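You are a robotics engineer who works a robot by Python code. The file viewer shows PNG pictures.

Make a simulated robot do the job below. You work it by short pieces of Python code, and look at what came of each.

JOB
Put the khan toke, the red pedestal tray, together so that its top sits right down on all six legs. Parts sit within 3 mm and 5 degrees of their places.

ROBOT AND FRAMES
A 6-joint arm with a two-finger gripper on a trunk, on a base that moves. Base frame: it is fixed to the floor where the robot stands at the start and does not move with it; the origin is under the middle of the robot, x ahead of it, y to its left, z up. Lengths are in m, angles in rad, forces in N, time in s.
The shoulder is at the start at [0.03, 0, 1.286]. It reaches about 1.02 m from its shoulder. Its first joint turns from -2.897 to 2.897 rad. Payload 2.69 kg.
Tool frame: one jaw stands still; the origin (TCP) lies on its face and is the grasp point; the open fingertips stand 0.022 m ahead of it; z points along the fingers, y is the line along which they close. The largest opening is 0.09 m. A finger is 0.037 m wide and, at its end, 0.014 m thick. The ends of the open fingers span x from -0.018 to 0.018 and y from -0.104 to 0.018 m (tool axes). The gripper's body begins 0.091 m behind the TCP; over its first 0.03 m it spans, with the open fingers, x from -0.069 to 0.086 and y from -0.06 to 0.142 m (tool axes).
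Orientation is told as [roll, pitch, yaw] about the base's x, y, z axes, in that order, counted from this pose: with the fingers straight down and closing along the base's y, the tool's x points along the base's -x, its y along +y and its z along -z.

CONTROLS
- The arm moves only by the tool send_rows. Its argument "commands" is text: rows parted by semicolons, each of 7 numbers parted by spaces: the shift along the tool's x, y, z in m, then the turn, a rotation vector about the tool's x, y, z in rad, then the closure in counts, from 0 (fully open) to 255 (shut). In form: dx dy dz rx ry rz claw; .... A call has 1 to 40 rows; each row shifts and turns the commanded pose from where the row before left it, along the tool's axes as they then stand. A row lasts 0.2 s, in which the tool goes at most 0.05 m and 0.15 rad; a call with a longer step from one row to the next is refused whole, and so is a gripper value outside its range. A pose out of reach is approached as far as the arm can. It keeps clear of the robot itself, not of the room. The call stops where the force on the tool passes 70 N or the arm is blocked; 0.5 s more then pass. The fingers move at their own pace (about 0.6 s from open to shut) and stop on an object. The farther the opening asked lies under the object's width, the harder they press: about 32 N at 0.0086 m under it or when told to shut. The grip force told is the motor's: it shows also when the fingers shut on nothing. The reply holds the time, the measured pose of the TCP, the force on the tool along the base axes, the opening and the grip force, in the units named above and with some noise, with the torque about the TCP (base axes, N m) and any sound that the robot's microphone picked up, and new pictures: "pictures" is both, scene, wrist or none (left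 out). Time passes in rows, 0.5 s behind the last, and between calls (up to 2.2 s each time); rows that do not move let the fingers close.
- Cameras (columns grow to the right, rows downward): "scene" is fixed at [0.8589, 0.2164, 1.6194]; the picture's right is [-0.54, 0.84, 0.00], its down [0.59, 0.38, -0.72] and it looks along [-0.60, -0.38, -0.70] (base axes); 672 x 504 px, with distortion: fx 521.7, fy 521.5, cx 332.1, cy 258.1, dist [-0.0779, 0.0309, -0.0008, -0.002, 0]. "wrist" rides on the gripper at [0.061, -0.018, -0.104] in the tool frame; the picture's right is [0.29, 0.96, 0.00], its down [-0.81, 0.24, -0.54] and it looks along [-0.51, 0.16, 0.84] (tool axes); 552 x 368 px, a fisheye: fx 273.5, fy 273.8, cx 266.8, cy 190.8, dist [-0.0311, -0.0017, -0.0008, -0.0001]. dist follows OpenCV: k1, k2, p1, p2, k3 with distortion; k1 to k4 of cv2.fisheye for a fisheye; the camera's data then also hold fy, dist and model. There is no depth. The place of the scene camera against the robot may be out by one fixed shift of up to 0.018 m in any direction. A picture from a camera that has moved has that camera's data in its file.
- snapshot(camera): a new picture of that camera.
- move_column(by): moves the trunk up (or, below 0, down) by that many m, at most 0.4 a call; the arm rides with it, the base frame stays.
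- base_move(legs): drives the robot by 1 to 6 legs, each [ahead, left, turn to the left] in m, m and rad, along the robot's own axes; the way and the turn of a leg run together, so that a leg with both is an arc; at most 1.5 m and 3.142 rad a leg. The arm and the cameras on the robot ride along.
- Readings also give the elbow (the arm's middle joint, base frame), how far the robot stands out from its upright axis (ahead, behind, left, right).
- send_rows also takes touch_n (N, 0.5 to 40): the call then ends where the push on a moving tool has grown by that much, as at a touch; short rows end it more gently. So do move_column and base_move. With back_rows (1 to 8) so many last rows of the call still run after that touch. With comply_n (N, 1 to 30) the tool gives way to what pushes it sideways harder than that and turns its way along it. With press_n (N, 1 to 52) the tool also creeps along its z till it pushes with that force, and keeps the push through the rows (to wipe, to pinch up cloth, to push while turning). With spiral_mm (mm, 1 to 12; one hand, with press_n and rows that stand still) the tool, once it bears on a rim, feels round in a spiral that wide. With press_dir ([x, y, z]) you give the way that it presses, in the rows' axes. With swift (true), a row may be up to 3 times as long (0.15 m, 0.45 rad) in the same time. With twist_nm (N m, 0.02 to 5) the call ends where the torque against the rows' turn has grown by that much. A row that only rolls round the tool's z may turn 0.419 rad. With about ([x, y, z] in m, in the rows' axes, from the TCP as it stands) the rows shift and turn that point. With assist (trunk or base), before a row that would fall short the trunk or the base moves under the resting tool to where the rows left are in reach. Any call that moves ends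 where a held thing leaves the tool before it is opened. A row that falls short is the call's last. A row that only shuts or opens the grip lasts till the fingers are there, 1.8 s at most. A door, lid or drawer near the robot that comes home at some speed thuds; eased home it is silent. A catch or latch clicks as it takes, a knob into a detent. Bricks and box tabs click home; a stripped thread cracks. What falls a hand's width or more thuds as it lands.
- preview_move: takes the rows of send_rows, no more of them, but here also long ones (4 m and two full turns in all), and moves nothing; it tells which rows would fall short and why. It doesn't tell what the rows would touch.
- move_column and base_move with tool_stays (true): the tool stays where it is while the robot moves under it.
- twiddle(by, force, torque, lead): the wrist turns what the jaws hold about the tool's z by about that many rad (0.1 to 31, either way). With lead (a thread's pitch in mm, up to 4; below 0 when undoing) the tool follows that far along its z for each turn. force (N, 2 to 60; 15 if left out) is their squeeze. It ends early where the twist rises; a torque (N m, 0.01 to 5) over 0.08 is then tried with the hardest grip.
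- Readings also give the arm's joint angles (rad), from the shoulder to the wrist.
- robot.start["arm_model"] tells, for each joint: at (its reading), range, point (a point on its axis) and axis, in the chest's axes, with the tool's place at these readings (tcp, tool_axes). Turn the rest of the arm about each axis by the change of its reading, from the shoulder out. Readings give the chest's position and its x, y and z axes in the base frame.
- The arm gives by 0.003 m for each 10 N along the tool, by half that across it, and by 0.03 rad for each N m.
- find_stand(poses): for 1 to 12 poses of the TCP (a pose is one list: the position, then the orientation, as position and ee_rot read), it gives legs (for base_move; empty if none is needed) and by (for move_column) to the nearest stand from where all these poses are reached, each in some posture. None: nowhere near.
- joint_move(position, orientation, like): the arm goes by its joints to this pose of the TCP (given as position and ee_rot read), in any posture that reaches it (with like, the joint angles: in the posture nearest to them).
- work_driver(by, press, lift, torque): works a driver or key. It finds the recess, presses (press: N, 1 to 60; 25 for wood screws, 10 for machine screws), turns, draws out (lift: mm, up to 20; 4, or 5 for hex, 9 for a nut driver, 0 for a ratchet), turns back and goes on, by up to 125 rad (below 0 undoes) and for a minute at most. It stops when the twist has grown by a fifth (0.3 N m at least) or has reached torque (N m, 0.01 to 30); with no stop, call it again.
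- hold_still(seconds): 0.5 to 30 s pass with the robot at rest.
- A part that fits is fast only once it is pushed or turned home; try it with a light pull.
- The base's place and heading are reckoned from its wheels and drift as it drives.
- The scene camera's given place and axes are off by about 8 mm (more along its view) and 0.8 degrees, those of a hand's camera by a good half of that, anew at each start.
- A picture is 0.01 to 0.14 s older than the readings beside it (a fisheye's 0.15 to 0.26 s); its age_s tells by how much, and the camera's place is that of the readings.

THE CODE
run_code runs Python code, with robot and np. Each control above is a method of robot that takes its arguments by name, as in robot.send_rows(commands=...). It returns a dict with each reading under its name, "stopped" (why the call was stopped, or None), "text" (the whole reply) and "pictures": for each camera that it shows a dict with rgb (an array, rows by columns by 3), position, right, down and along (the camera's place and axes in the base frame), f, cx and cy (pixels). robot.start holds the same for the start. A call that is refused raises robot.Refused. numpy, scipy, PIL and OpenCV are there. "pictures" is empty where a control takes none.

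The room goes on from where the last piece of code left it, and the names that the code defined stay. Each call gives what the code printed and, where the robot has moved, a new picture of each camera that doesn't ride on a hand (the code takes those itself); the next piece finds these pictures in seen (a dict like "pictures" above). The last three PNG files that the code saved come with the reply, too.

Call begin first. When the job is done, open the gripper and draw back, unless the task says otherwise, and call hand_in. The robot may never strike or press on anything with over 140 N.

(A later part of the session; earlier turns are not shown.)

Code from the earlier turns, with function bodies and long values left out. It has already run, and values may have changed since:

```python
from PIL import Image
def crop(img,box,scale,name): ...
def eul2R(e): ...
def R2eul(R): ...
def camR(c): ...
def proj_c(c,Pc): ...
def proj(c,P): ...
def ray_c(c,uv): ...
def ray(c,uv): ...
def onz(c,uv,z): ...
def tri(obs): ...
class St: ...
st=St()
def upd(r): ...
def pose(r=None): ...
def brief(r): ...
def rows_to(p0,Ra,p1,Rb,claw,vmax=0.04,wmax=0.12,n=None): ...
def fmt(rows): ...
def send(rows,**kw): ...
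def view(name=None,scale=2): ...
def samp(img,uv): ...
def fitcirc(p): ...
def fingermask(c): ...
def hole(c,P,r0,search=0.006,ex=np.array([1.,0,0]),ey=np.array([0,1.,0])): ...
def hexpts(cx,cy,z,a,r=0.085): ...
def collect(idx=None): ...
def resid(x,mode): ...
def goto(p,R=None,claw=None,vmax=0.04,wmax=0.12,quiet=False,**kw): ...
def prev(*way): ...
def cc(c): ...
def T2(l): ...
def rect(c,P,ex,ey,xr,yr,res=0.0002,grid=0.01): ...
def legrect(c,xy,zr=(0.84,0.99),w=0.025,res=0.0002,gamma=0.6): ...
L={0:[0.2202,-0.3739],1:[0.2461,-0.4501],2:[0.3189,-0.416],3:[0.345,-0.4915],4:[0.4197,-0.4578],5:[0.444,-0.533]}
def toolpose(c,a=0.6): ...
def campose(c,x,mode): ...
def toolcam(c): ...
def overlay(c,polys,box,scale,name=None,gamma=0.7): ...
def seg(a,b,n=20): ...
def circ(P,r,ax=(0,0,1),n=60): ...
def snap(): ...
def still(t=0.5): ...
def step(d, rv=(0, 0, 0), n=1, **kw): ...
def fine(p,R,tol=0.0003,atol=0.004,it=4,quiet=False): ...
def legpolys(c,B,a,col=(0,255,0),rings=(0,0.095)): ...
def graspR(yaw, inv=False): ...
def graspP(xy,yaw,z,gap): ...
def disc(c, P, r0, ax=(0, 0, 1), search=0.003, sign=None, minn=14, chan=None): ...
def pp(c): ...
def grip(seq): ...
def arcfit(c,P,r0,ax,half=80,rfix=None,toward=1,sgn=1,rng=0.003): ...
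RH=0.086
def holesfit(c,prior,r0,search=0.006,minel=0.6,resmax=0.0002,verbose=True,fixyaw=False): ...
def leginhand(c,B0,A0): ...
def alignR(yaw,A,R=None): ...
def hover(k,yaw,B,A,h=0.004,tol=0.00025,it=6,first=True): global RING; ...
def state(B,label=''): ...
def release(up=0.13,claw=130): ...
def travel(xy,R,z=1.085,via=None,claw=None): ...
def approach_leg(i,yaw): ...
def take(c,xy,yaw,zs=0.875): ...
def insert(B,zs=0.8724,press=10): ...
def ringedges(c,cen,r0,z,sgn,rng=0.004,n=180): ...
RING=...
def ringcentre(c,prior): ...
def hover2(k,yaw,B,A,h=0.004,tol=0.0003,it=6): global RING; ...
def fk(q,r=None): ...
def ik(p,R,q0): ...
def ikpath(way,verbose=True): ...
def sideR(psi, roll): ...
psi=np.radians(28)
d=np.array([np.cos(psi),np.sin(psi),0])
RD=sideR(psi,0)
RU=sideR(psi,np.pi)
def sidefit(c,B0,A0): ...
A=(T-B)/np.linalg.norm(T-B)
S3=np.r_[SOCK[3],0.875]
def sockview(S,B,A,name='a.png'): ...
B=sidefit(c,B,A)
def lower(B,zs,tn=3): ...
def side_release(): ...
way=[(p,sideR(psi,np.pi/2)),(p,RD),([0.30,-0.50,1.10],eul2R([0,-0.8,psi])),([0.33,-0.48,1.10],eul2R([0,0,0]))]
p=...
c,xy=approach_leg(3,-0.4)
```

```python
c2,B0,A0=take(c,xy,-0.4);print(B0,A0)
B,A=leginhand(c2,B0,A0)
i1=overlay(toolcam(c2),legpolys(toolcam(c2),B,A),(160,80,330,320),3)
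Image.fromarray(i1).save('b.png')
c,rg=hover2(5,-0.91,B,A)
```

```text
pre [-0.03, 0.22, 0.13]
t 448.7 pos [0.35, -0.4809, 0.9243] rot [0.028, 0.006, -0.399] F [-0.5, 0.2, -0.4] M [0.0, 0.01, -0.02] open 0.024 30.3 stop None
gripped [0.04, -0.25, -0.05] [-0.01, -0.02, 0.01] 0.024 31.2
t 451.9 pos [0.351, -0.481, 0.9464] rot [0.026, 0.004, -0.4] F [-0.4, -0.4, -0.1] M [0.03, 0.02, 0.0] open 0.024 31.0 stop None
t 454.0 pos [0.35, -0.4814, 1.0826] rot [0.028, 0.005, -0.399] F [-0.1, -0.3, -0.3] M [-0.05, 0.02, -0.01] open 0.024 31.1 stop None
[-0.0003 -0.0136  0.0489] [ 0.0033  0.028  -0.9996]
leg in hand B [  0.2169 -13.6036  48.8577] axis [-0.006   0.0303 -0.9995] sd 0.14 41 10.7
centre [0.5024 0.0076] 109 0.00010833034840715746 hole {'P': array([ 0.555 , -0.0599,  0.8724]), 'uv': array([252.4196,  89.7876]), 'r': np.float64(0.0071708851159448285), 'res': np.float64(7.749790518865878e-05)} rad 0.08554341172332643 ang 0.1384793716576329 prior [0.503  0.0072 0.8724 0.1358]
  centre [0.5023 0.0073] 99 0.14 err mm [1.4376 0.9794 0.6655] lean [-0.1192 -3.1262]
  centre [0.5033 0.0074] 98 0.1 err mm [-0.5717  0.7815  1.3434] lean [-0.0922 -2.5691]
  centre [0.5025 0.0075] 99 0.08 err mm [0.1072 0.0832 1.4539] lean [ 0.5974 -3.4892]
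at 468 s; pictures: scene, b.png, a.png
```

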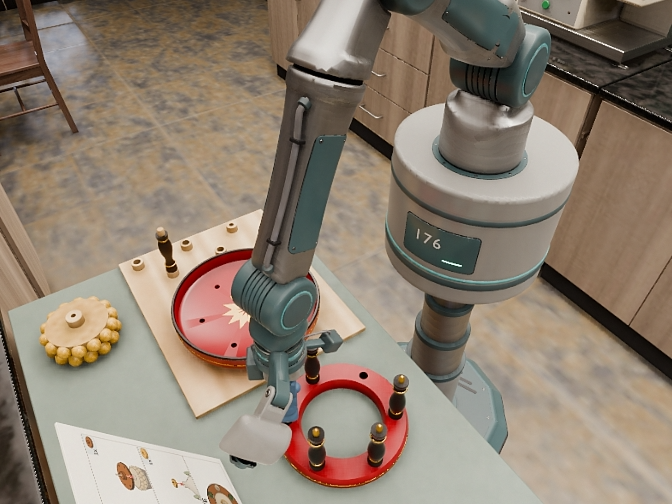

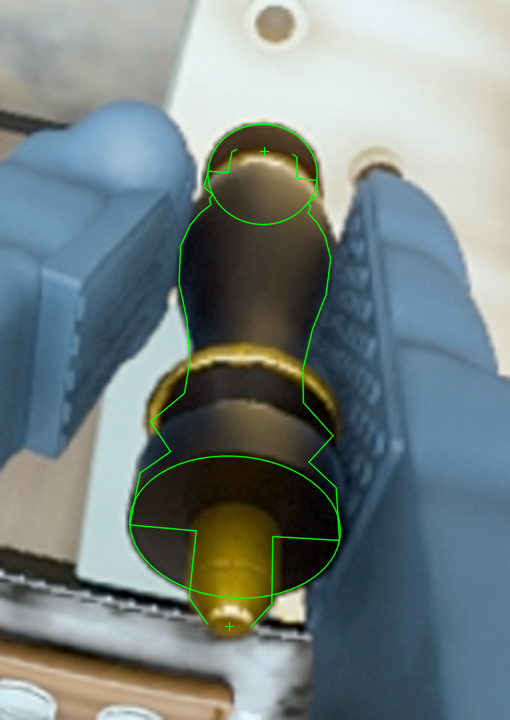

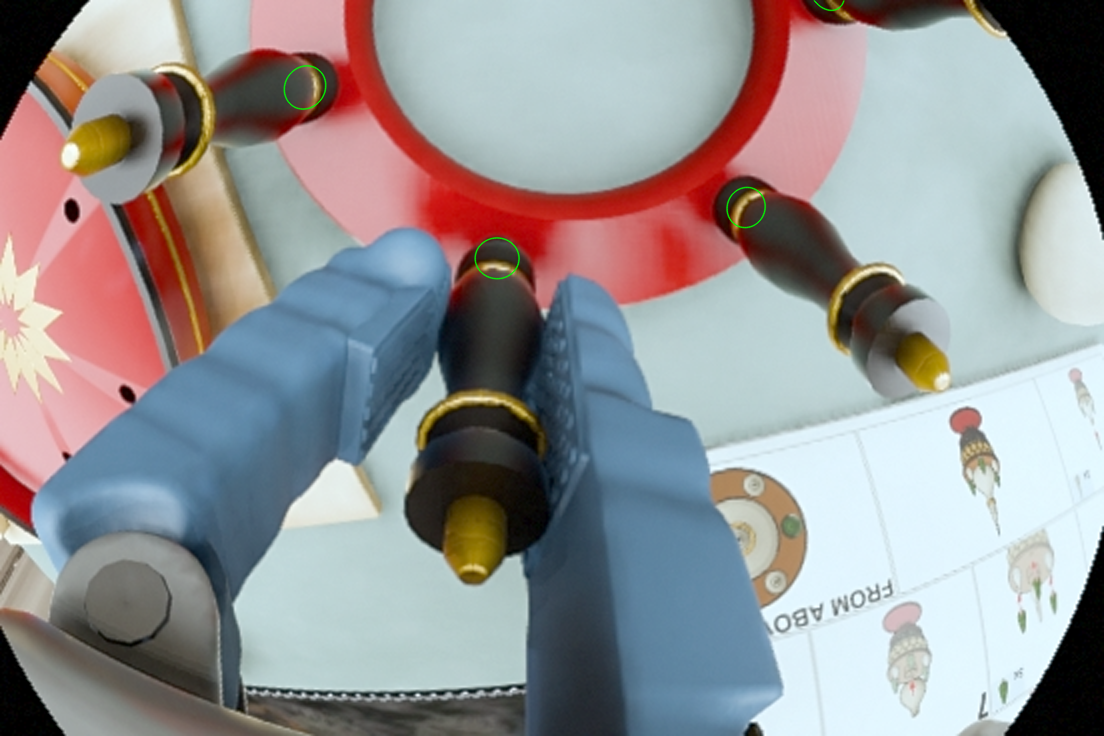

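```python
ok,c=insert(B)
assert ok
c=release()
still();c2=snap()
cen,n,sd=ringcentre(cc(c2),RING);RING[:2]=cen;print(RING)
HP=hexpts(*RING,r=RH)
overlay(cc(c2),sum([legpolys(cc(c2),HP[k],[0,0,1]) for k in (0,4,5)],[]),(0,0,552,368),2,'b.png')
yaw=-0.4;Rg=graspR(yaw)
travel(graspP(L[4],yaw,1.08,0.006)[:2],Rg,claw=130)
goto(graspP(L[4],yaw,1.025,0.006),Rg,quiet=True,vmax=0.02)
still();c=snap()
Q,sc=disc(cc(c),list(L[4])+[0.970],0.0116,search=0.004);print('leg top',Q,sc,'prior',L[4])
overlay(cc(c),legpolys(cc(c),[Q[0],Q[1],0.970],[0,0,-1]),(180,50,310,200),6,'a.png')
```

```text
start shoulder [555.2449 -60.5067 888.4476] F [-0.25, -0.27, -0.64] M [-0.01, -0.02, 0.01] open 0.024
0 shoulder [555.7457 -60.8462 885.8683] F [0.09, -0.04, -0.36] M [-0.01, -0.04, 0.0] open 0.024
1 shoulder [555.3737 -60.1826 883.0928] F [0.02, 0.37, -0.12] M [0.04, -0.03, -0.04] open 0.024
2 shoulder [555.7053 -59.6465 879.4702] F [-0.5, 0.1, -0.24] M [0.03, 0.02, 0.0] open 0.024
3 shoulder [556.0261 -60.0004 876.4986] F [-0.24, -0.35, -0.47] M [0.01, 0.04, 0.0] open 0.024
4 shoulder [556.2156 -60.1522 873.9295] F [-1.23, -0.47, -0.22] M [-0.03, 0.08, 0.02] open 0.024
5 shoulder [556.6632 -59.3924 871.121 ] F [-0.61, -0.71, 0.4] M [-0.05, 0.0, 0.01] open 0.024
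stopped in row 3: the force on the tool 
6 shoulder [556.3523 -59.3771 871.1124] F [0.35, 0.28, 0.99] M [-0.01, 0.01, 0.04] open 0.024
press shoulder [555.6507 -59.1306 871.5133] F [-1.05, 0.39, 4.01] M [0.0, 0.12, -0.02] open 0.024
press shoulder [555.7593 -59.0675 871.502 ] F [-1.32, -1.06, 9.21] M [-0.05, 0.18, -0.02] open 0.024
press shoulder [555.8203 -59.2552 871.4271] F [-0.67, 1.42, 13.75] M [0.07, 0.26, -0.04] open 0.024
unload shoulder [556.0112 -60.6489 871.664 ] F [1.39, 0.6, 3.26] M [0.04, 0.05, 0.01] open 0.024
unload shoulder [555.9338 -60.6189 871.6559] F [0.44, 0.18, 3.26] M [-0.05, 0.05, -0.01] open 0.024
unload shoulder [555.3127 -60.6712 872.1415] F [0.13, -0.01, 0.92] M [-0.02, -0.03, -0.01] open 0.024
t 491.5 pos [0.5637, -0.0529, 0.9211] rot [0.024, -0.006, -0.903] F [1.1, -0.4, -0.2] M [-0.03, -0.07, 0.02] open 0.0444 0.1 stop None
t 492.6 pos [0.5688, -0.0488, 0.921] rot [0.024, -0.006, -0.903] F [-0.4, 0.5, 0.0] M [-0.02, -0.01, 0.02] open 0.0444 0.0 stop None
t 496.8 pos [0.5684, -0.0492, 1.0071] rot [0.026, -0.01, -0.902] F [0.1, -0.2, -0.1] M [-0.02, -0.01, 0.01] open 0.0444 0.0 stop None
[0.503  0.0067 0.8724 0.1385]
leg top [ 0.4192 -0.4585  0.97  ] 12.977811005899975 prior [0.4197, -0.4578]
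at 505 s; pictures: scene, b.png, a.png
```

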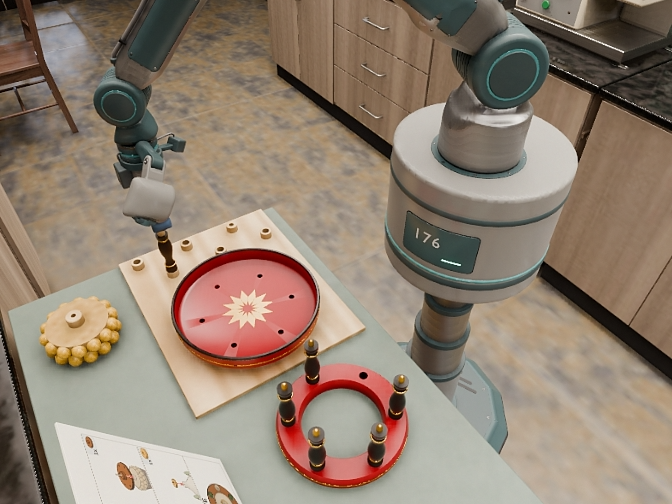

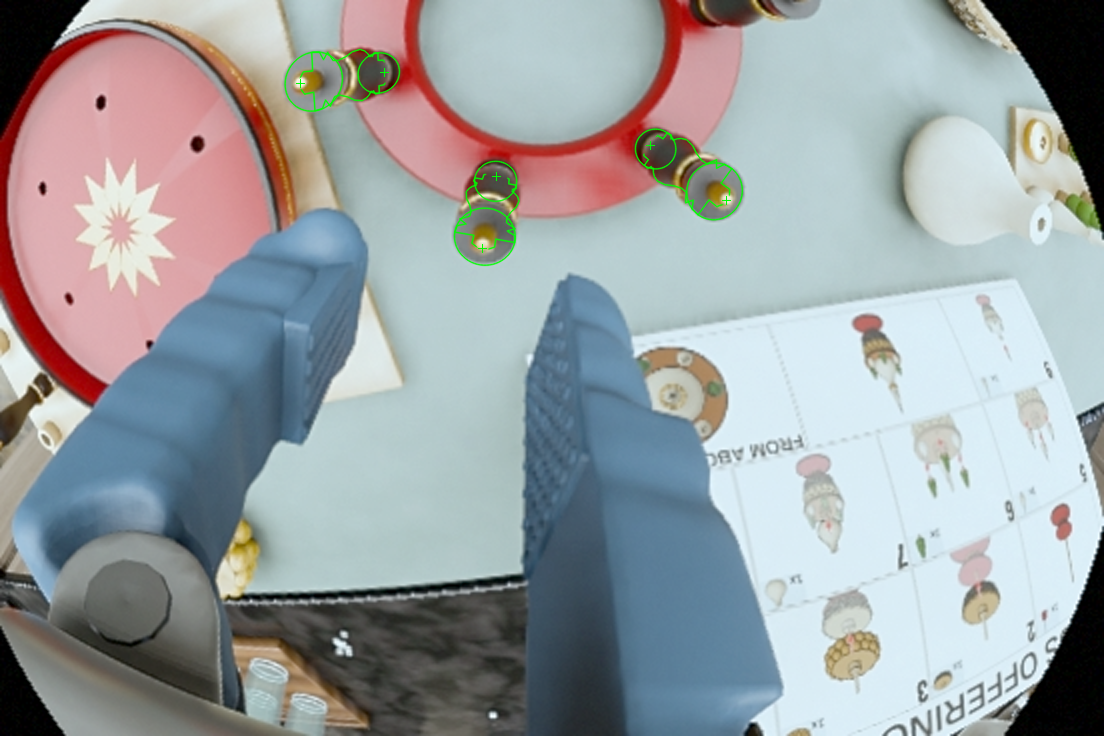

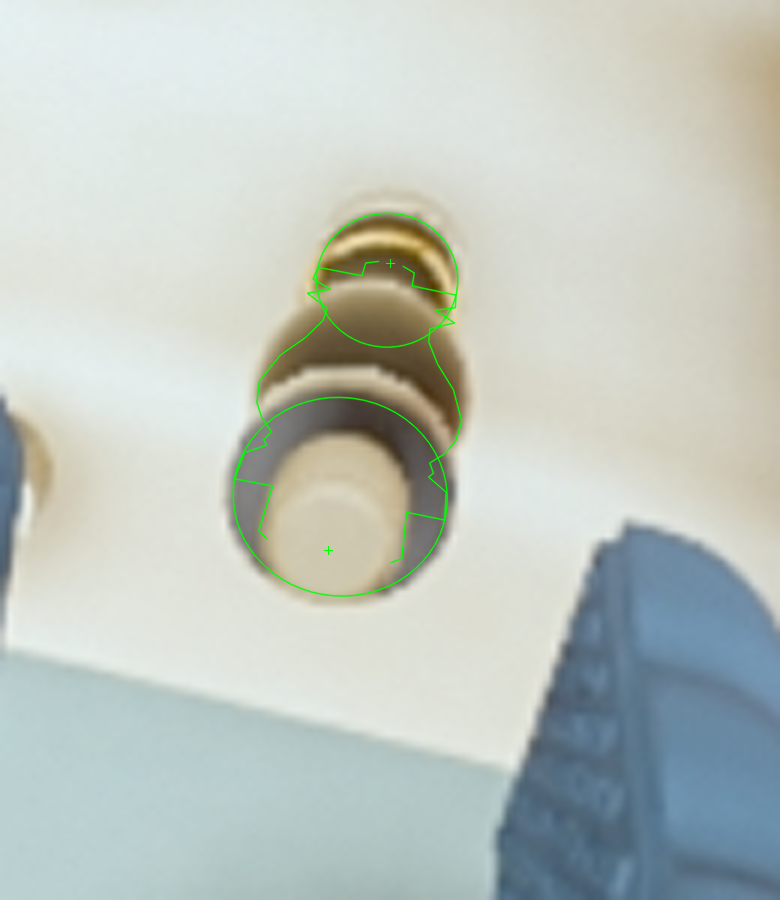

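```python
L[4]=list(Q[:2])
o=goto(graspP(L[4],yaw,0.949,0.005),Rg,vmax=0.01,touch_n=4)
still();c=snap()
Q,sc=disc(cc(c),list(L[4])+[0.970],0.0117,search=0.003);Qb=arcfit(cc(c),list(L[4])+[0.875],0.011,[0,0,1],rfix=0.011,rng=0.002)
print('leg top',Q,sc,'bottom',Qb)
i1=overlay(cc(c),legpolys(cc(c),[Q[0],Q[1],0.970],[0,0,-1]),(170,70,320,270),4)
assert np.linalg.norm((Q-Qb[0])[:2])<0.0015
xy=(Q+Qb[0])[:2]/2
p,R=toolpose(c)
o=step(graspP(xy,yaw,p[2],0.0007)-p,n=3);h=still();print('pre',h['mean force'])
o=grip([150,165,175,180,185,190,195,200,210,220,230,255,255]);brief(o)
h=still(1.0);print('gripped',h['mean force'],h['moment'],h['opening'],h['finger_force']);cg=snap()
p,R=toolpose(cg);B0=R.T@(np.array([xy[0],xy[1],0.875])-p);A0=R.T@np.array([0,0,1.])
o=step([0,0,0.02],n=8,touch_n=8);brief(o)
assert not o['stopped']
o=step([0,0,0.025],n=3)
still();c2=snap();tc=toolcam(c2)
Bp=arcfit(tc,B0,0.011,A0,rfix=0.011,rng=0.003);Tp=disc(tc,B0+0.095*A0,0.0117,-A0);print(B0,A0,Bp,Tp)
Bp=Bp[0];A=(Tp[0]-Bp)/np.linalg.norm(Tp[0]-Bp);print(A)
i2=overlay(tc,legpolys(tc,Tp[0],-A),(170,70,320,270),4)
Image.fromarray(np.hstack([i1,i2])).save('a.png')
```

```text
t 508.0 pos [0.4256, -0.441, 0.9497] rot [0.024, 0.01, -0.399] F [-0.2, 0.1, 0.6] M [-0.03, -0.01, 0.0] open 0.0444 0.1 stop None
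leg top [ 0.4198 -0.4576  0.97  ] 12.61722510167481 bottom (array([ 0.4193, -0.4577,  0.875 ]), 0.011, np.float64(0.0001220822280046995), 41)
pre [0.1, -0.11, -0.2]
t 513.2 pos [0.4229, -0.4471, 0.9492] rot [0.021, 0.012, -0.397] F [-0.3, -0.6, 1.8] M [-0.07, 0.0, -0.03] open 0.025 30.6 stop None
gripped [-0.56, -0.1, 0.98] [-0.01, 0.01, -0.04] 0.025 30.7
t 516.3 pos [0.4238, -0.4468, 0.9673] rot [0.021, 0.012, -0.397] F [-1.2, -0.8, -0.5] M [-0.02, -0.01, -0.02] open 0.025 30.6 stop None
[-0.002  -0.0131  0.0744] [ 0.0113  0.0227 -0.9997] (array([-0.0011, -0.0144,  0.0744]), 0.011, np.float64(0.0005735032130406064), 41) (array([-0.0012, -0.0118, -0.0206]), np.float64(8.022380065315117))
[-0.0013  0.0273 -0.9996]
at 518 s; pictures: scene, a.png
```

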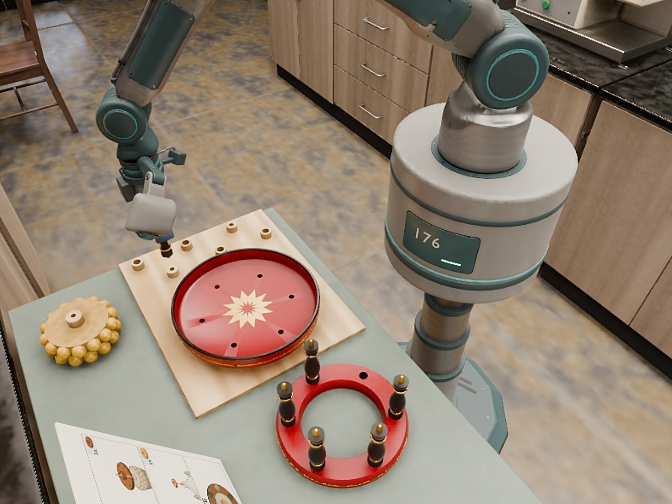

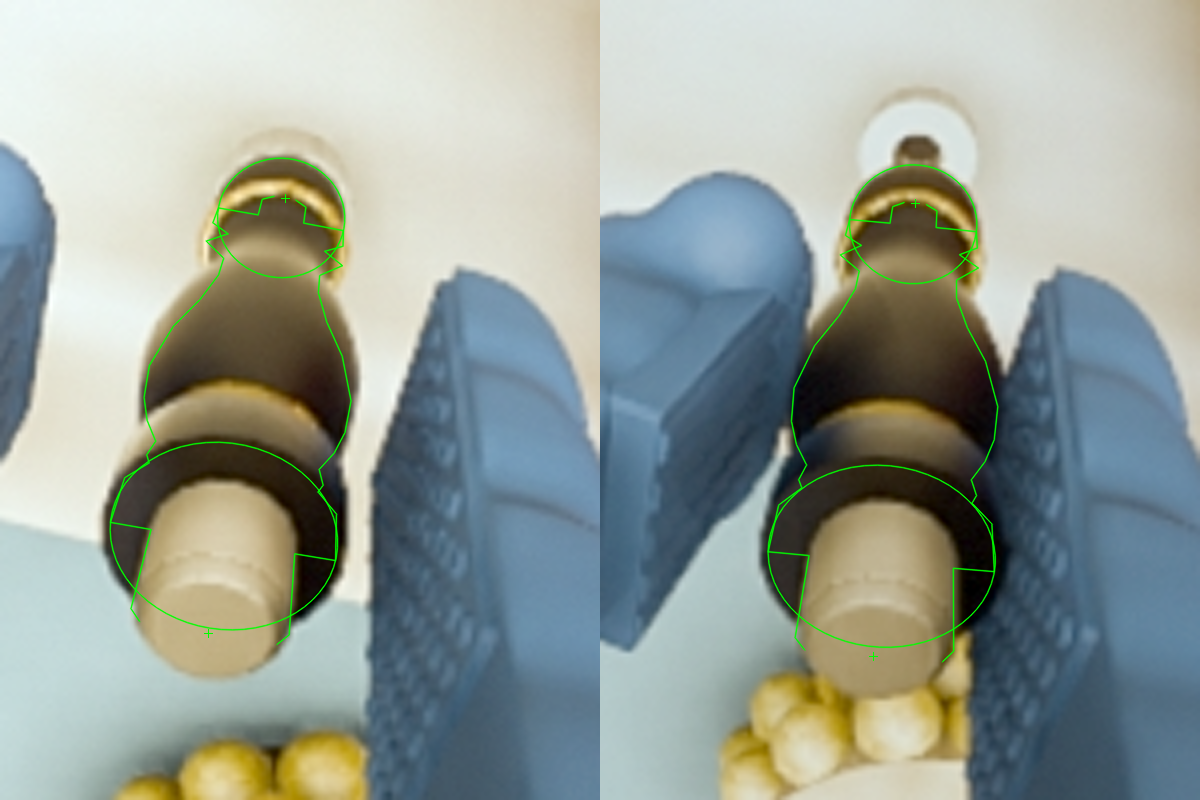

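```python
S3=np.array([0.3448,-0.4928,0.875])
Rd=alignR(yaw,A)
pd=S3+[0,0,0.055]-Rd@Bp
o=goto(pd,Rd,vmax=0.015)
still();c=snap();p,R=toolpose(c)
Q,sc=disc(cc(c),S3,0.0076,search=0.003);e=Q-(p+R@Bp);print(Q,sc,e*1000,(R@A)[:2])
i1=overlay(cc(c),[(circ(Q,0.0076),(0,255,0))],(170,50,320,250),4)
assert np.linalg.norm(e[:2])<0.004
o=step([e[0],e[1],e[2]+0.015],n=8,touch_n=3);state(Bp)
c,F,S=lower(Bp,0.875)
i2=overlay(cc(c),[(circ(Q,0.0124),(0,255,0))],(170,50,320,250),4)
Image.fromarray(np.hstack([i1,i2])).save('a.png')
```

```text
t 519.5 pos [0.3485, -0.4802, 1.0045] rot [0.026, -0.002, -0.406] F [-0.3, -0.3, 0.1] M [0.01, -0.02, 0.01] open 0.025 30.8 stop None
[ 0.3451 -0.4925  0.875 ] 11.252250359898435 [ -0.0951  -0.0715 -54.2272] [-0.009   0.0018]
 shoulder [ 344.8198 -491.8178  890.0086] F [-0.01, -0.07, -0.27] M [-0.02, 0.01, 0.01] open 0.025
0 shoulder [ 344.4837 -491.3361  886.9462] F [-0.32, -0.33, -0.17] M [0.0, 0.0, 0.01] open 0.025
1 shoulder [ 343.5459 -492.0237  884.6417] F [0.01, 0.15, -0.21] M [0.01, -0.03, 0.01] open 0.025
2 shoulder [ 343.6285 -491.7791  881.6393] F [-0.26, 0.06, -0.31] M [0.0, -0.02, -0.01] open 0.025
3 shoulder [ 345.2072 -492.1125  878.3971] F [0.08, 0.01, -0.21] M [-0.03, 0.0, -0.06] open 0.025
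4 shoulder [ 345.0689 -491.9001  874.905 ] F [-0.1, 0.32, -0.3] M [0.01, 0.05, -0.01] open 0.025
stopped in row 3: the force on the tool 
5 shoulder [ 344.7811 -492.4543  875.3734] F [-0.03, -0.24, 0.22] M [0.02, 0.0, -0.01] open 0.025
at 534 s; pictures: scene, a.png
```

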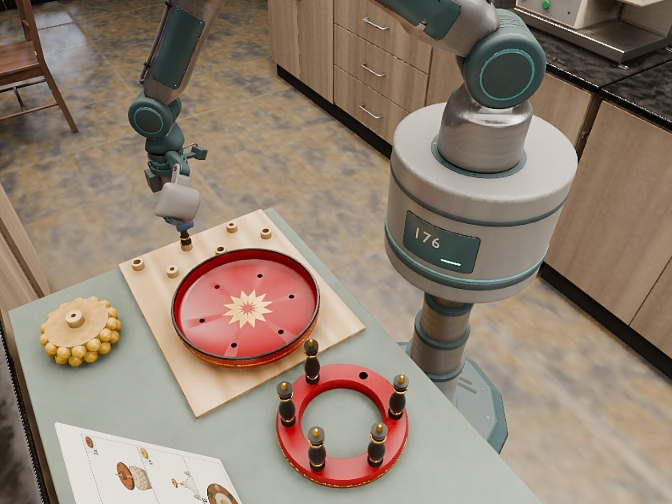

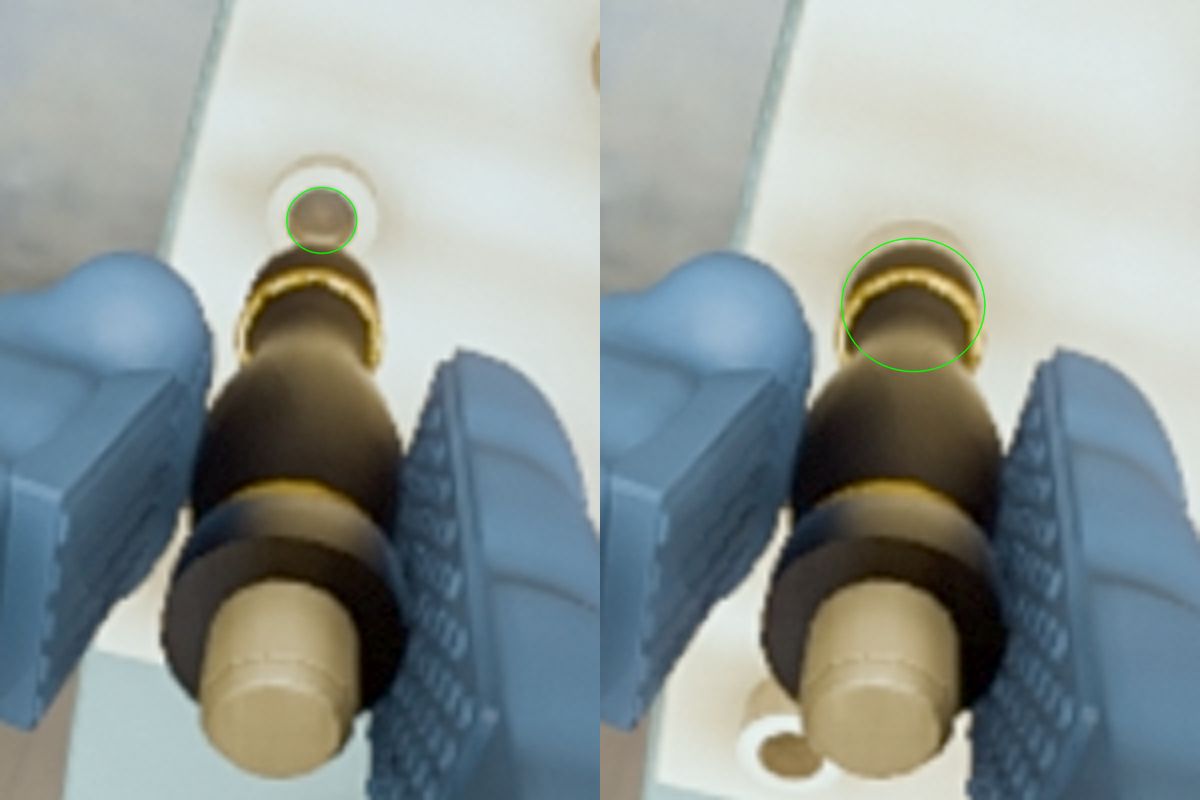

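```python
grip([215,205,195,190,185,180,175,170])
o=grip([160,145,130,130,130]);brief(o)
p,R=pose();y=R[:,1].copy();y[2]=0
o=step(0.006*y,n=3,touch_n=5);brief(o)
o=step([0,0,0.075],n=10,touch_n=4);brief(o)
still();c=snap()
Q,sc=disc(cc(c),[S3[0],S3[1],0.970],0.0117,search=0.004);print('leg top',Q,sc)
overlay(cc(c),legpolys(cc(c),[Q[0],Q[1],0.970],[0,0,-1]),(180,50,310,200),5,'b.png')
P4=np.r_[Q[:2],0.937]
Ppre=P4-0.06*d+RD[:,1]*0.019
p,R=pose()
way=[([p[0],p[1],1.10],R),([0.29,-0.51,1.12],[0,0,psi]),([Ppre[0],Ppre[1],1.10],eul2R([0,-0.8,psi])),([Ppre[0],Ppre[1],1.07],RD),(Ppre,RD)]
ikpath(way);t=prev(*way)
assert 'every row' in t
st.claw=110
for p,R in way[:4]: o=goto(p,R,wmax=0.1,quiet=True)
o=goto(*way[4],vmax=0.01,touch_n=5)
still();c=snap();i0=legrect(cc(c),P4,res=0.0002)
Image.fromarray(i0).save('a.png')
```

```text
t 538.4 pos [0.3467, -0.4808, 0.9495] rot [0.027, -0.004, -0.407] F [0.7, -0.3, 0.6] M [-0.01, 0.01, 0.0] open 0.0433 0.0 stop None
t 539.6 pos [0.3512, -0.474, 0.9505] rot [0.027, -0.004, -0.407] F [-0.4, 0.1, 0.7] M [-0.05, -0.03, 0.02] open 0.0433 0.1 stop None
t 543.0 pos [0.3474, -0.4748, 1.0236] rot [0.027, -0.006, -0.407] F [0.6, 0.0, 0.2] M [-0.01, 0.03, 0.01] open 0.0433 0.1 stop None
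leg top [ 0.3445 -0.4912  0.97  ] 11.860597284462587
[ 0.99  0.67  0.    1.7   0.04  0.79 -0.61] err 0.0000 maxstep 0.02  wrist [ 0.3441 -0.4804  1.3379] elbow [ 0.1866 -0.2373  1.5782]
[ 1.1   0.64  0.    1.69  0.    0.81 -1.59] err 0.0000 maxstep 0.08  wrist [ 0.29  -0.51   1.358] elbow [ 0.1556 -0.2436  1.5875]
[ 1.4   0.82  0.    1.63  0.84  1.16 -2.43] err 0.0000 maxstep 0.09  wrist [ 0.1319 -0.5827  1.2658] elbow [ 0.0872 -0.3198  1.5315]
[ 1.5   1.25  0.    1.38  1.2   1.78 -2.67] err 0.0000 maxstep 0.05  wrist [ 0.0725 -0.6143  1.07  ] elbow [ 0.0584 -0.396   1.3763]
[ 1.5   1.56  0.    1.09  1.19  1.76 -2.69] err 0.0000 maxstep 0.03  wrist [ 0.0725 -0.6143  0.937 ] elbow [ 0.0589 -0.4046  1.2493]
9 every row is in reach
t 556.8 pos [0.2821, -0.5017, 0.9372] rot [-3.022, -1.568, -2.77] F [-1.3, 0.2, 0.0] M [-0.03, 0.0, 0.01] open 0.0508 0.1 stop None
at 557 s; pictures: scene, b.png, a.png
```

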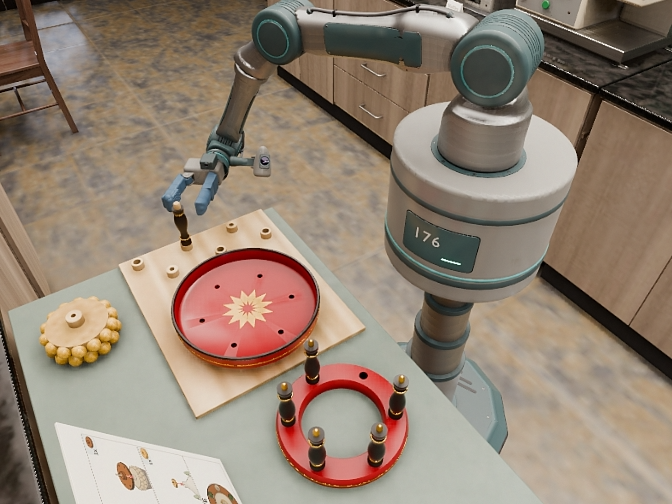

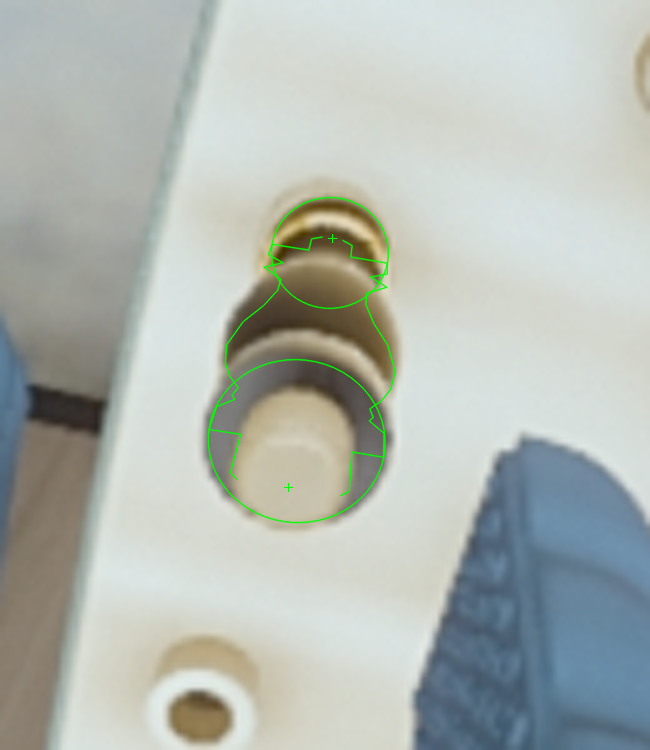

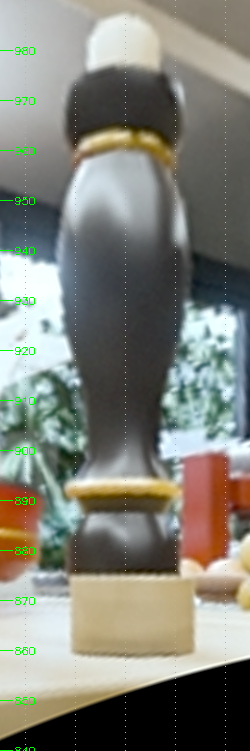

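```python
Pg=P4+0.003*d+RD[:,1]*(0.0125+0.006)
o=goto(Pg,RD,vmax=0.008,touch_n=3)
still();c=snap();p,R=toolpose(c);print('leg in tool',R.T@(P4-p))
i1=legrect(cc(c),P4,res=0.0002)
i2=overlay(cc(c),legpolys(cc(c),[P4[0],P4[1],0.970],[0,0,-1]),(100,0,400,300),2.5)
Image.fromarray(np.hstack([i1[:750],i2[:750]])).save('a.png')
```

```text
t 560.3 pos [0.3389, -0.4741, 0.9381] rot [0.322, -1.562, 0.17] F [-0.6, 0.9, 0.5] M [0.0, -0.02, -0.01] open 0.0508 0.0 stop None
leg in tool [ 0.0003 -0.0177 -0.0027]
at 561 s; pictures: scene, a.png
```

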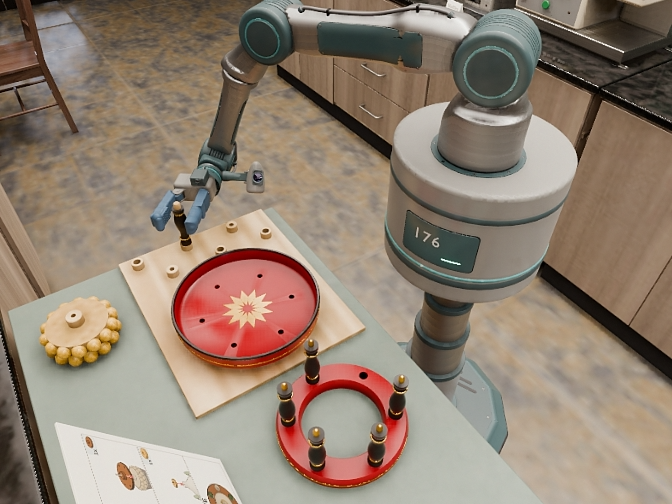

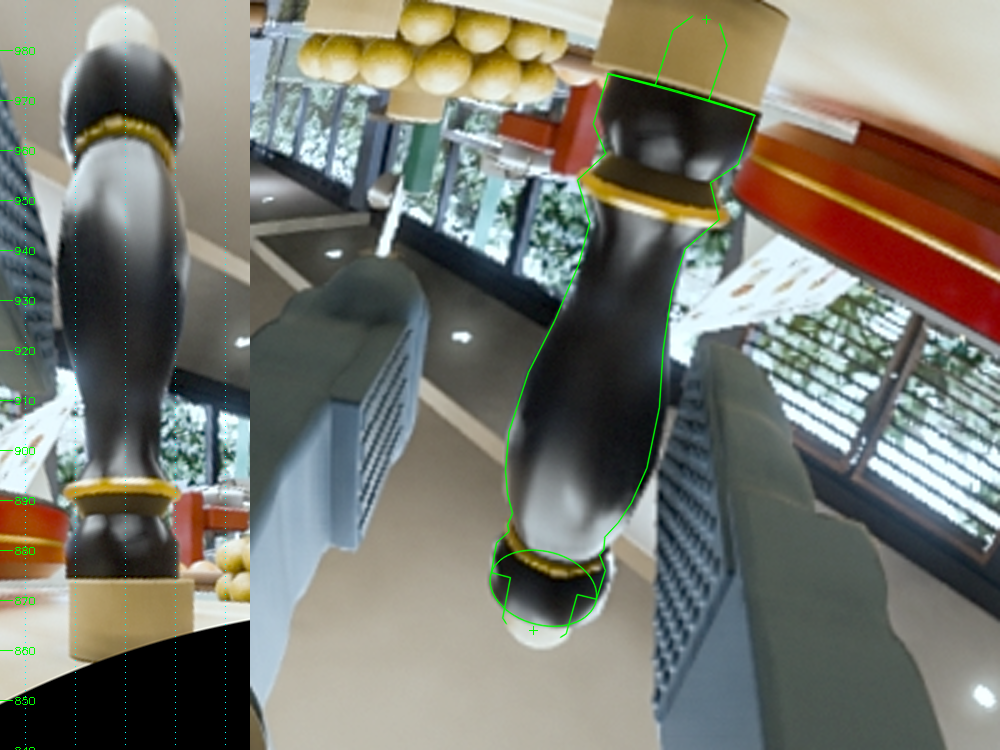

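```python
o=step(-0.0038*R[:,1]+0.001*R[:,2],n=4,touch_n=3);h=still();print('pre',h['mean force'])
o=grip([140,155,165,170,175,180,185,190,195,200,210,220,230,255,255]);brief(o)
h=still(1.0);print('gripped',h['mean force'],h['moment'],h['opening'],h['finger_force']);cg=snap()
p,R=toolpose(cg);B0=R.T@(np.r_[P4[:2],0.970]-p);A0=R.T@np.array([0,0,-1.]);print(B0,A0)
o=step([0,0,0.02],n=8,touch_n=6);brief(o)
assert not o['stopped']
o=step([0,0,0.075],n=5);brief(o)
assert 0.018<o['opening']<0.026
o=send([[0,0,0,0,0,np.pi/24,255]]*24);brief(o);print(o['joint angles'])
still();c3=snap()
B0[1]=-0.013
B=sidefit(c3,B0,A0)
i1=overlay(toolcam(cg),legpolys(toolcam(cg),B,A0),(150,0,350,300),3)
i2=overlay(toolcam(c3),legpolys(toolcam(c3),B,A0),(150,0,350,300),3)
Image.fromarray(np.hstack([i1,i2])).save('a.png')
```

```text
pre [-0.39, 0.34, -0.13]
t 566.3 pos [0.3404, -0.4773, 0.9379] rot [1.191, -1.565, -0.704] F [0.4, -0.9, 0.6] M [-0.01, 0.03, -0.03] open 0.0213 31.5 stop None
gripped [0.01, -0.1, 1.17] [-0.04, -0.01, 0.01] 0.0213 31.7
[-0.0329 -0.0138 -0.0033] [ 1.     -0.004   0.0018]
t 569.2 pos [0.3409, -0.4765, 0.9582] rot [1.105, -1.565, -0.62] F [0.2, -0.1, 0.8] M [0.01, 0.0, 0.02] open 0.0213 32.0 stop None
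t 570.7 pos [0.3417, -0.4769, 1.0338] rot [1.344, -1.563, -0.857] F [0.3, -0.4, -0.7] M [0.04, 0.04, -0.01] open 0.0213 32.0 stop None
t 576.0 pos [0.3405, -0.478, 1.0329] rot [-1.993, 1.57, 1.638] F [-0.2, -0.5, -0.1] M [-0.03, -0.01, 0.01] open 0.0213 31.6 stop None
[1.401, 1.293, 0.0, 1.412, 1.276, 1.705, 0.414]
free (array([-0.0329, -0.012 , -0.0037]), np.float64(0.011769613477526756), np.float64(0.0001062238550918206), 41)
B [-32.8695 -12.0039  -3.9485] 0.0001260232296182608 41
at 577 s; pictures: scene, a.png
```

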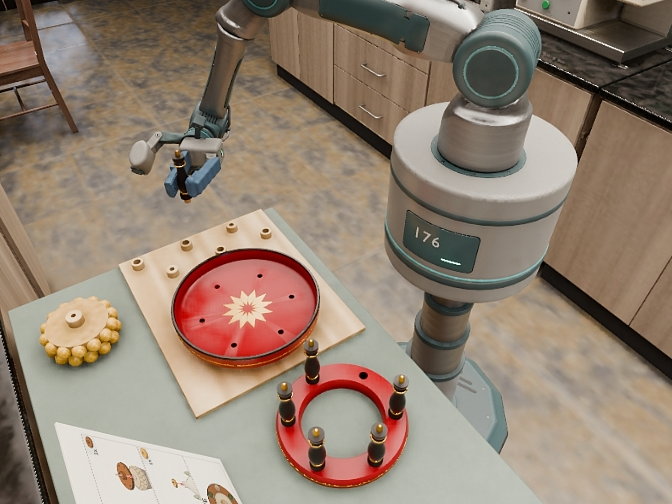

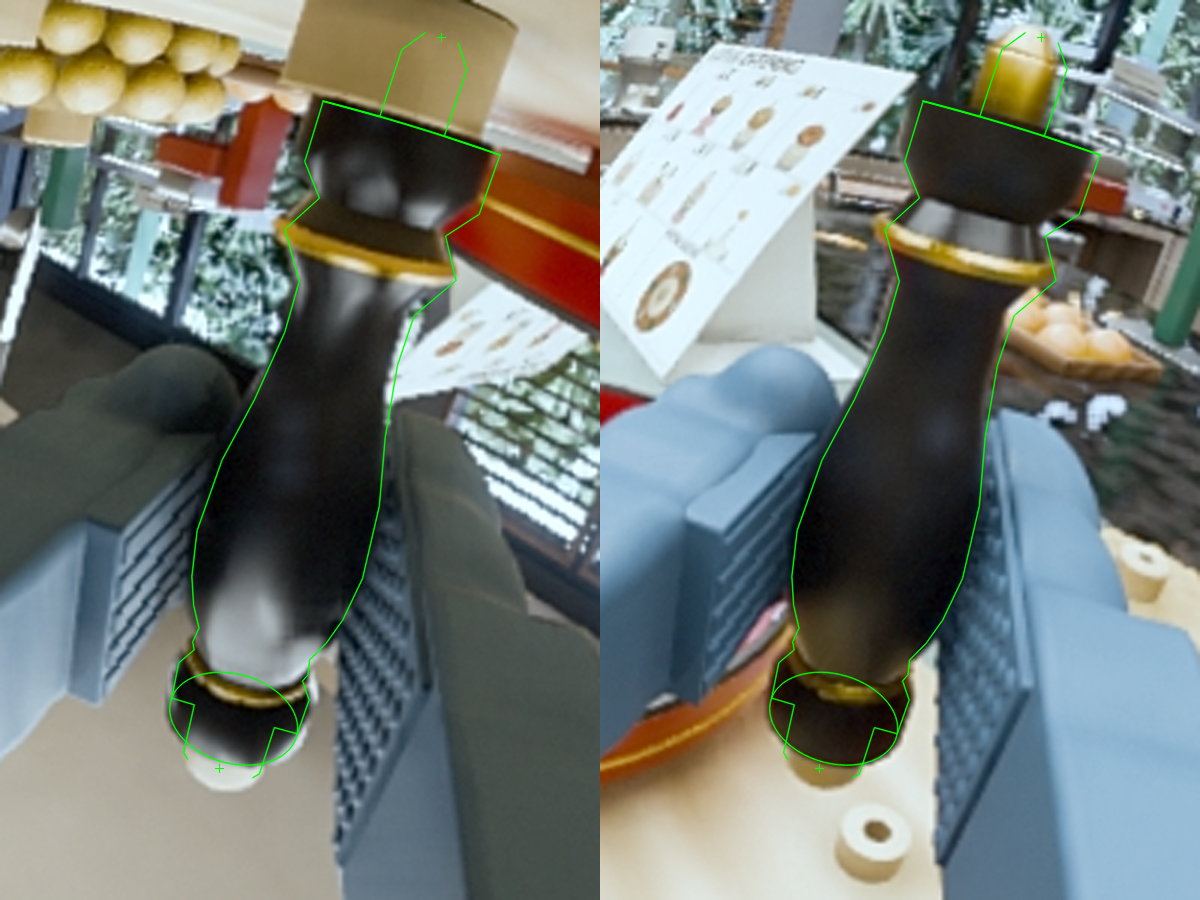

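```python
B0=B+np.array([0.0006,0,0]);A=np.array([1,-0.019,0.0]);A/=np.linalg.norm(A)
B=sidefit(c3,B0,A)
overlay(toolcam(c3),legpolys(toolcam(c3),B,A),(150,0,350,300),3,'b.png')
E=B-0.0135*A
Rd=alignR(0,A,RU)
pd=S3+[0,0,0.018]-Rd@E
o=goto([pd[0],pd[1],1.02],Rd,vmax=0.02);o=goto(pd,Rd,vmax=0.01,touch_n=4)
c,e,Q,Q2=sockview(S3,B,A)
o=step([e[0],e[1],e[2]+0.005],n=5,touch_n=3)
for i in range(5):
    c,e,Q,Q2=sockview(S3,B,A)
    if np.linalg.norm(e[:2])<0.0006 or i==4: break
    step([0.7*e[0],0.7*e[1],0])
```

```text
free (array([-0.0323, -0.012 , -0.0043]), np.float64(0.011729487447387218), np.float64(9.899689367059786e-05), 41)
B [-32.2687 -11.9644  -4.4605] 0.00010399779615057117 41
t 577.4 pos [0.3528, -0.5007, 1.0198] rot [-1.5, 1.55, 2.13] F [-0.1, 0.3, -0.2] M [0.0, 0.0, 0.0] open 0.0213 31.5 stop None
t 581.0 pos [0.3549, -0.504, 0.9373] rot [-1.529, 1.551, 2.101] F [0.3, 0.7, -0.1] M [0.01, -0.01, 0.02] open 0.0213 31.6 stop None
socket [ 0.3457 -0.4938  0.875 ] 15.0 [ 0.3455 -0.4938  0.875 ] 8.4 tenon->socket mm [ -0.7966   1.4991 -17.5447] lean [ 1.6076 -1.0702]
socket [ 0.3454 -0.4932  0.875 ] 9.8 [ 0.3451 -0.4934  0.875 ] 7.4 tenon->socket mm [ 0.3212 -0.5671 -4.8245] lean [ 3.7819 -0.986 ]
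socket [ 0.3454 -0.4932  0.875 ] 10.4 [ 0.3451 -0.4934  0.875 ] 7.8 tenon->socket mm [ 0.3811 -0.5822 -4.7965] lean [ 3.9191 -1.3948]
socket [ 0.3453 -0.4932  0.875 ] 10.0 [ 0.3449 -0.4934  0.875 ] 7.7 tenon->socket mm [-0.1731 -0.2537 -5.0305] lean [ 3.6966 -1.0634]
at 585 s; pictures: scene, b.png, a.png
```

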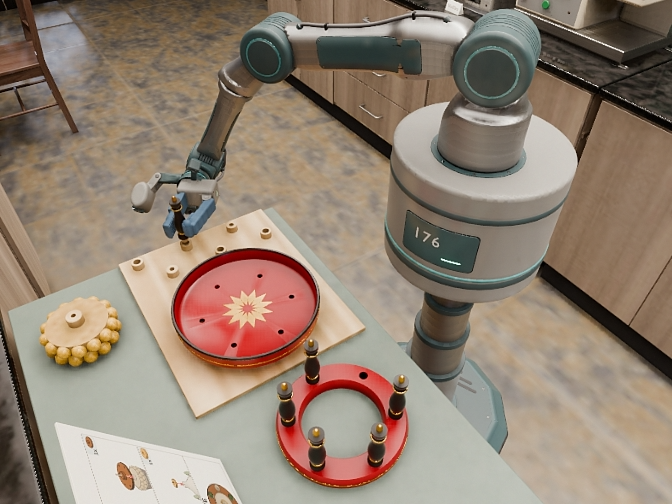

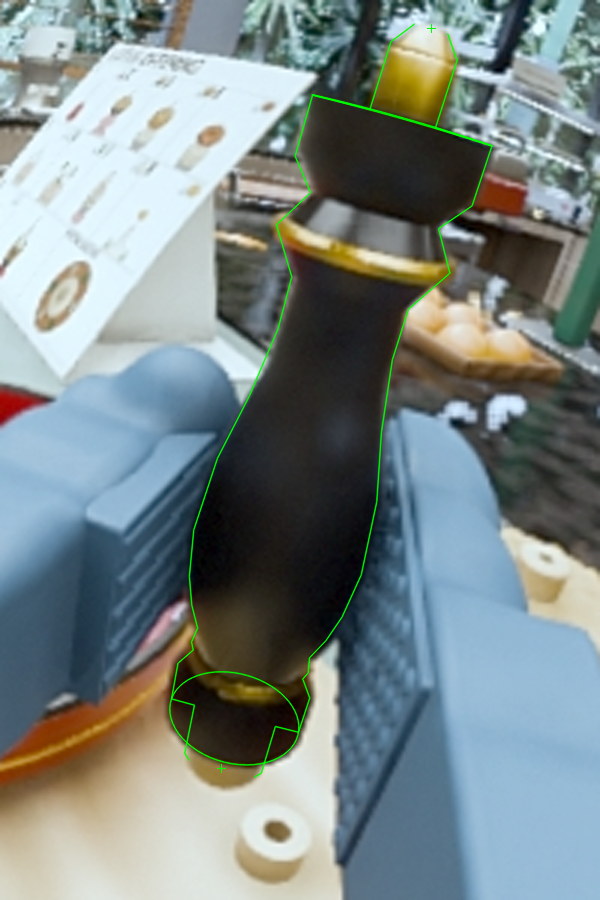

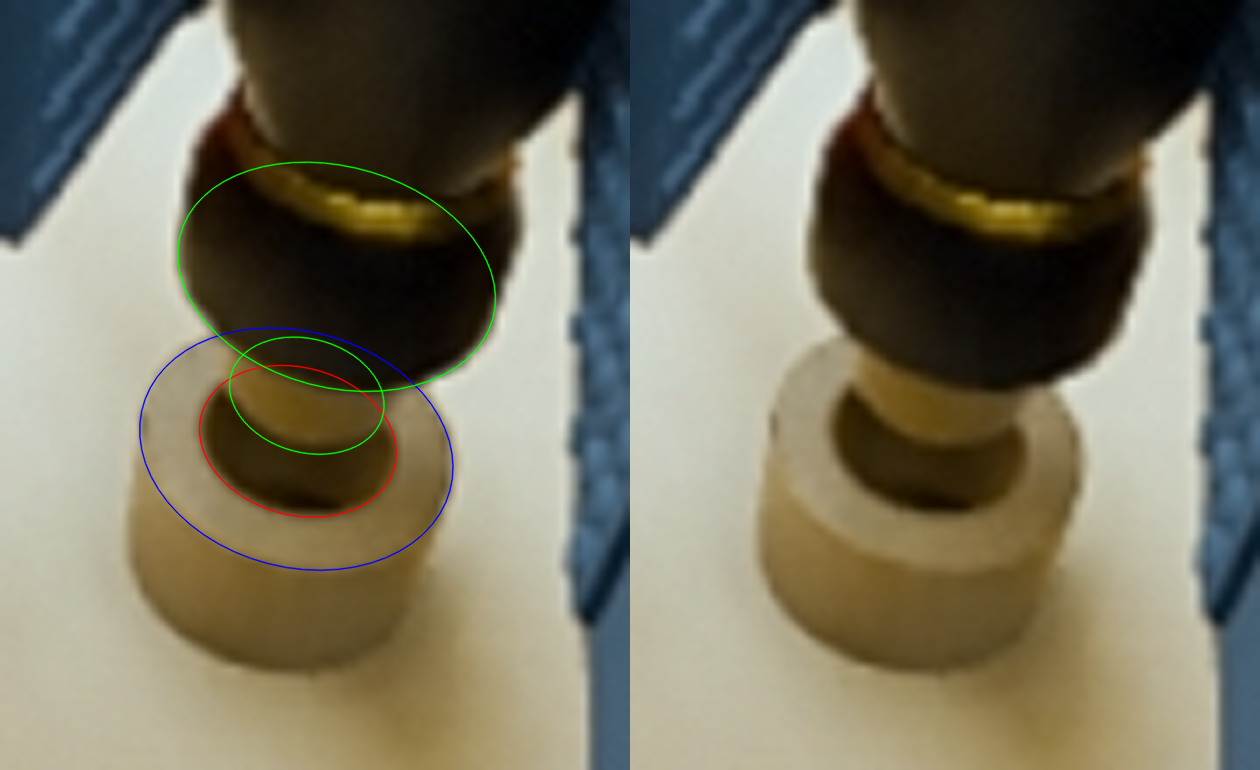

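```python
c,F,S=lower(B,0.875)
assert S[2]<0.8772
c=side_release()
overlay(cc(c),legpolys(cc(c),S3,[0,0,1]),(150,0,350,300),3,'b.png')
p,R=pose()
way=[(p,sideR(psi,np.pi/2)),(p,RD),([0.30,-0.50,1.10],eul2R([0,-0.8,psi])),([0.33,-0.48,1.10],eul2R([0,0,0]))]
for p,R in way: o=goto(p,R,quiet=True)
L[3]=[0.345,-0.4925]
c,xy=approach_leg(3,-0.4)
```

```text
0 shoulder [ 345.4446 -493.8654  890.5715] F [-0.33, 0.01, -0.03] M [0.03, 0.02, 0.0] open 0.0213
1 shoulder [ 346.3312 -493.0411  887.5969] F [-0.24, 0.13, -0.34] M [-0.02, -0.05, -0.01] open 0.0213
2 shoulder [ 346.4611 -494.128   883.8584] F [0.1, -0.01, -0.15] M [0.02, -0.04, -0.04] open 0.0213
3 shoulder [ 346.1658 -493.7792  880.2233] F [-0.58, -0.07, -0.4] M [-0.03, -0.01, 0.01] open 0.0213
4 shoulder [ 345.5018 -493.5493  877.8268] F [-0.05, -0.32, -0.38] M [0.01, 0.02, 0.0] open 0.0213
5 shoulder [ 345.4809 -492.7553  875.4539] F [0.13, 0.0, -0.44] M [0.03, 0.04, 0.03] open 0.0213
stopped in row 3: the force on the tool 
6 shoulder [ 345.2315 -492.5068  875.404 ] F [0.18, -1.74, -0.64] M [-0.05, -0.01, 0.0] open 0.0213
t 600.6 pos [0.3553, -0.5006, 0.9077] rot [-1.364, 1.554, 2.265] F [-1.3, 0.5, 0.1] M [-0.01, 0.01, -0.01] open 0.0509 0.1 stop None
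t 601.8 pos [0.357, -0.5079, 0.906] rot [-1.352, 1.554, 2.278] F [0.1, -0.7, -0.1] M [0.02, 0.0, 0.02] open 0.0509 0.1 stop None
t 604.6 pos [0.3045, -0.5344, 0.913] rot [-1.369, 1.553, 2.259] F [0.7, 0.3, 0.0] M [0.0, 0.03, 0.01] open 0.0509 0.1 stop None
t 607.0 pos [0.3049, -0.5362, 1.0801] rot [-1.345, 1.55, 2.282] F [1.1, 0.5, 0.3] M [0.0, -0.01, 0.03] open 0.0509 0.2 stop None
leg top [ 0.3456 -0.4921  0.97  ] 11.898911029815471 prior [0.345, -0.4925]
t 625.1 pos [0.3535, -0.4759, 0.924] rot [0.03, -0.002, -0.401] F [0.4, 0.3, -1.0] M [-0.02, -0.02, -0.02] open 0.0437 0.2 stop None
leg top [ 0.3454 -0.4911  0.97  ] 13.157630588090163 bottom (array([ 0.345 , -0.4911,  0.875 ]), 0.0114, np.float64(0.0001421640402971153), 41)
at 626 s; pictures: scene, b.png, a.png
```

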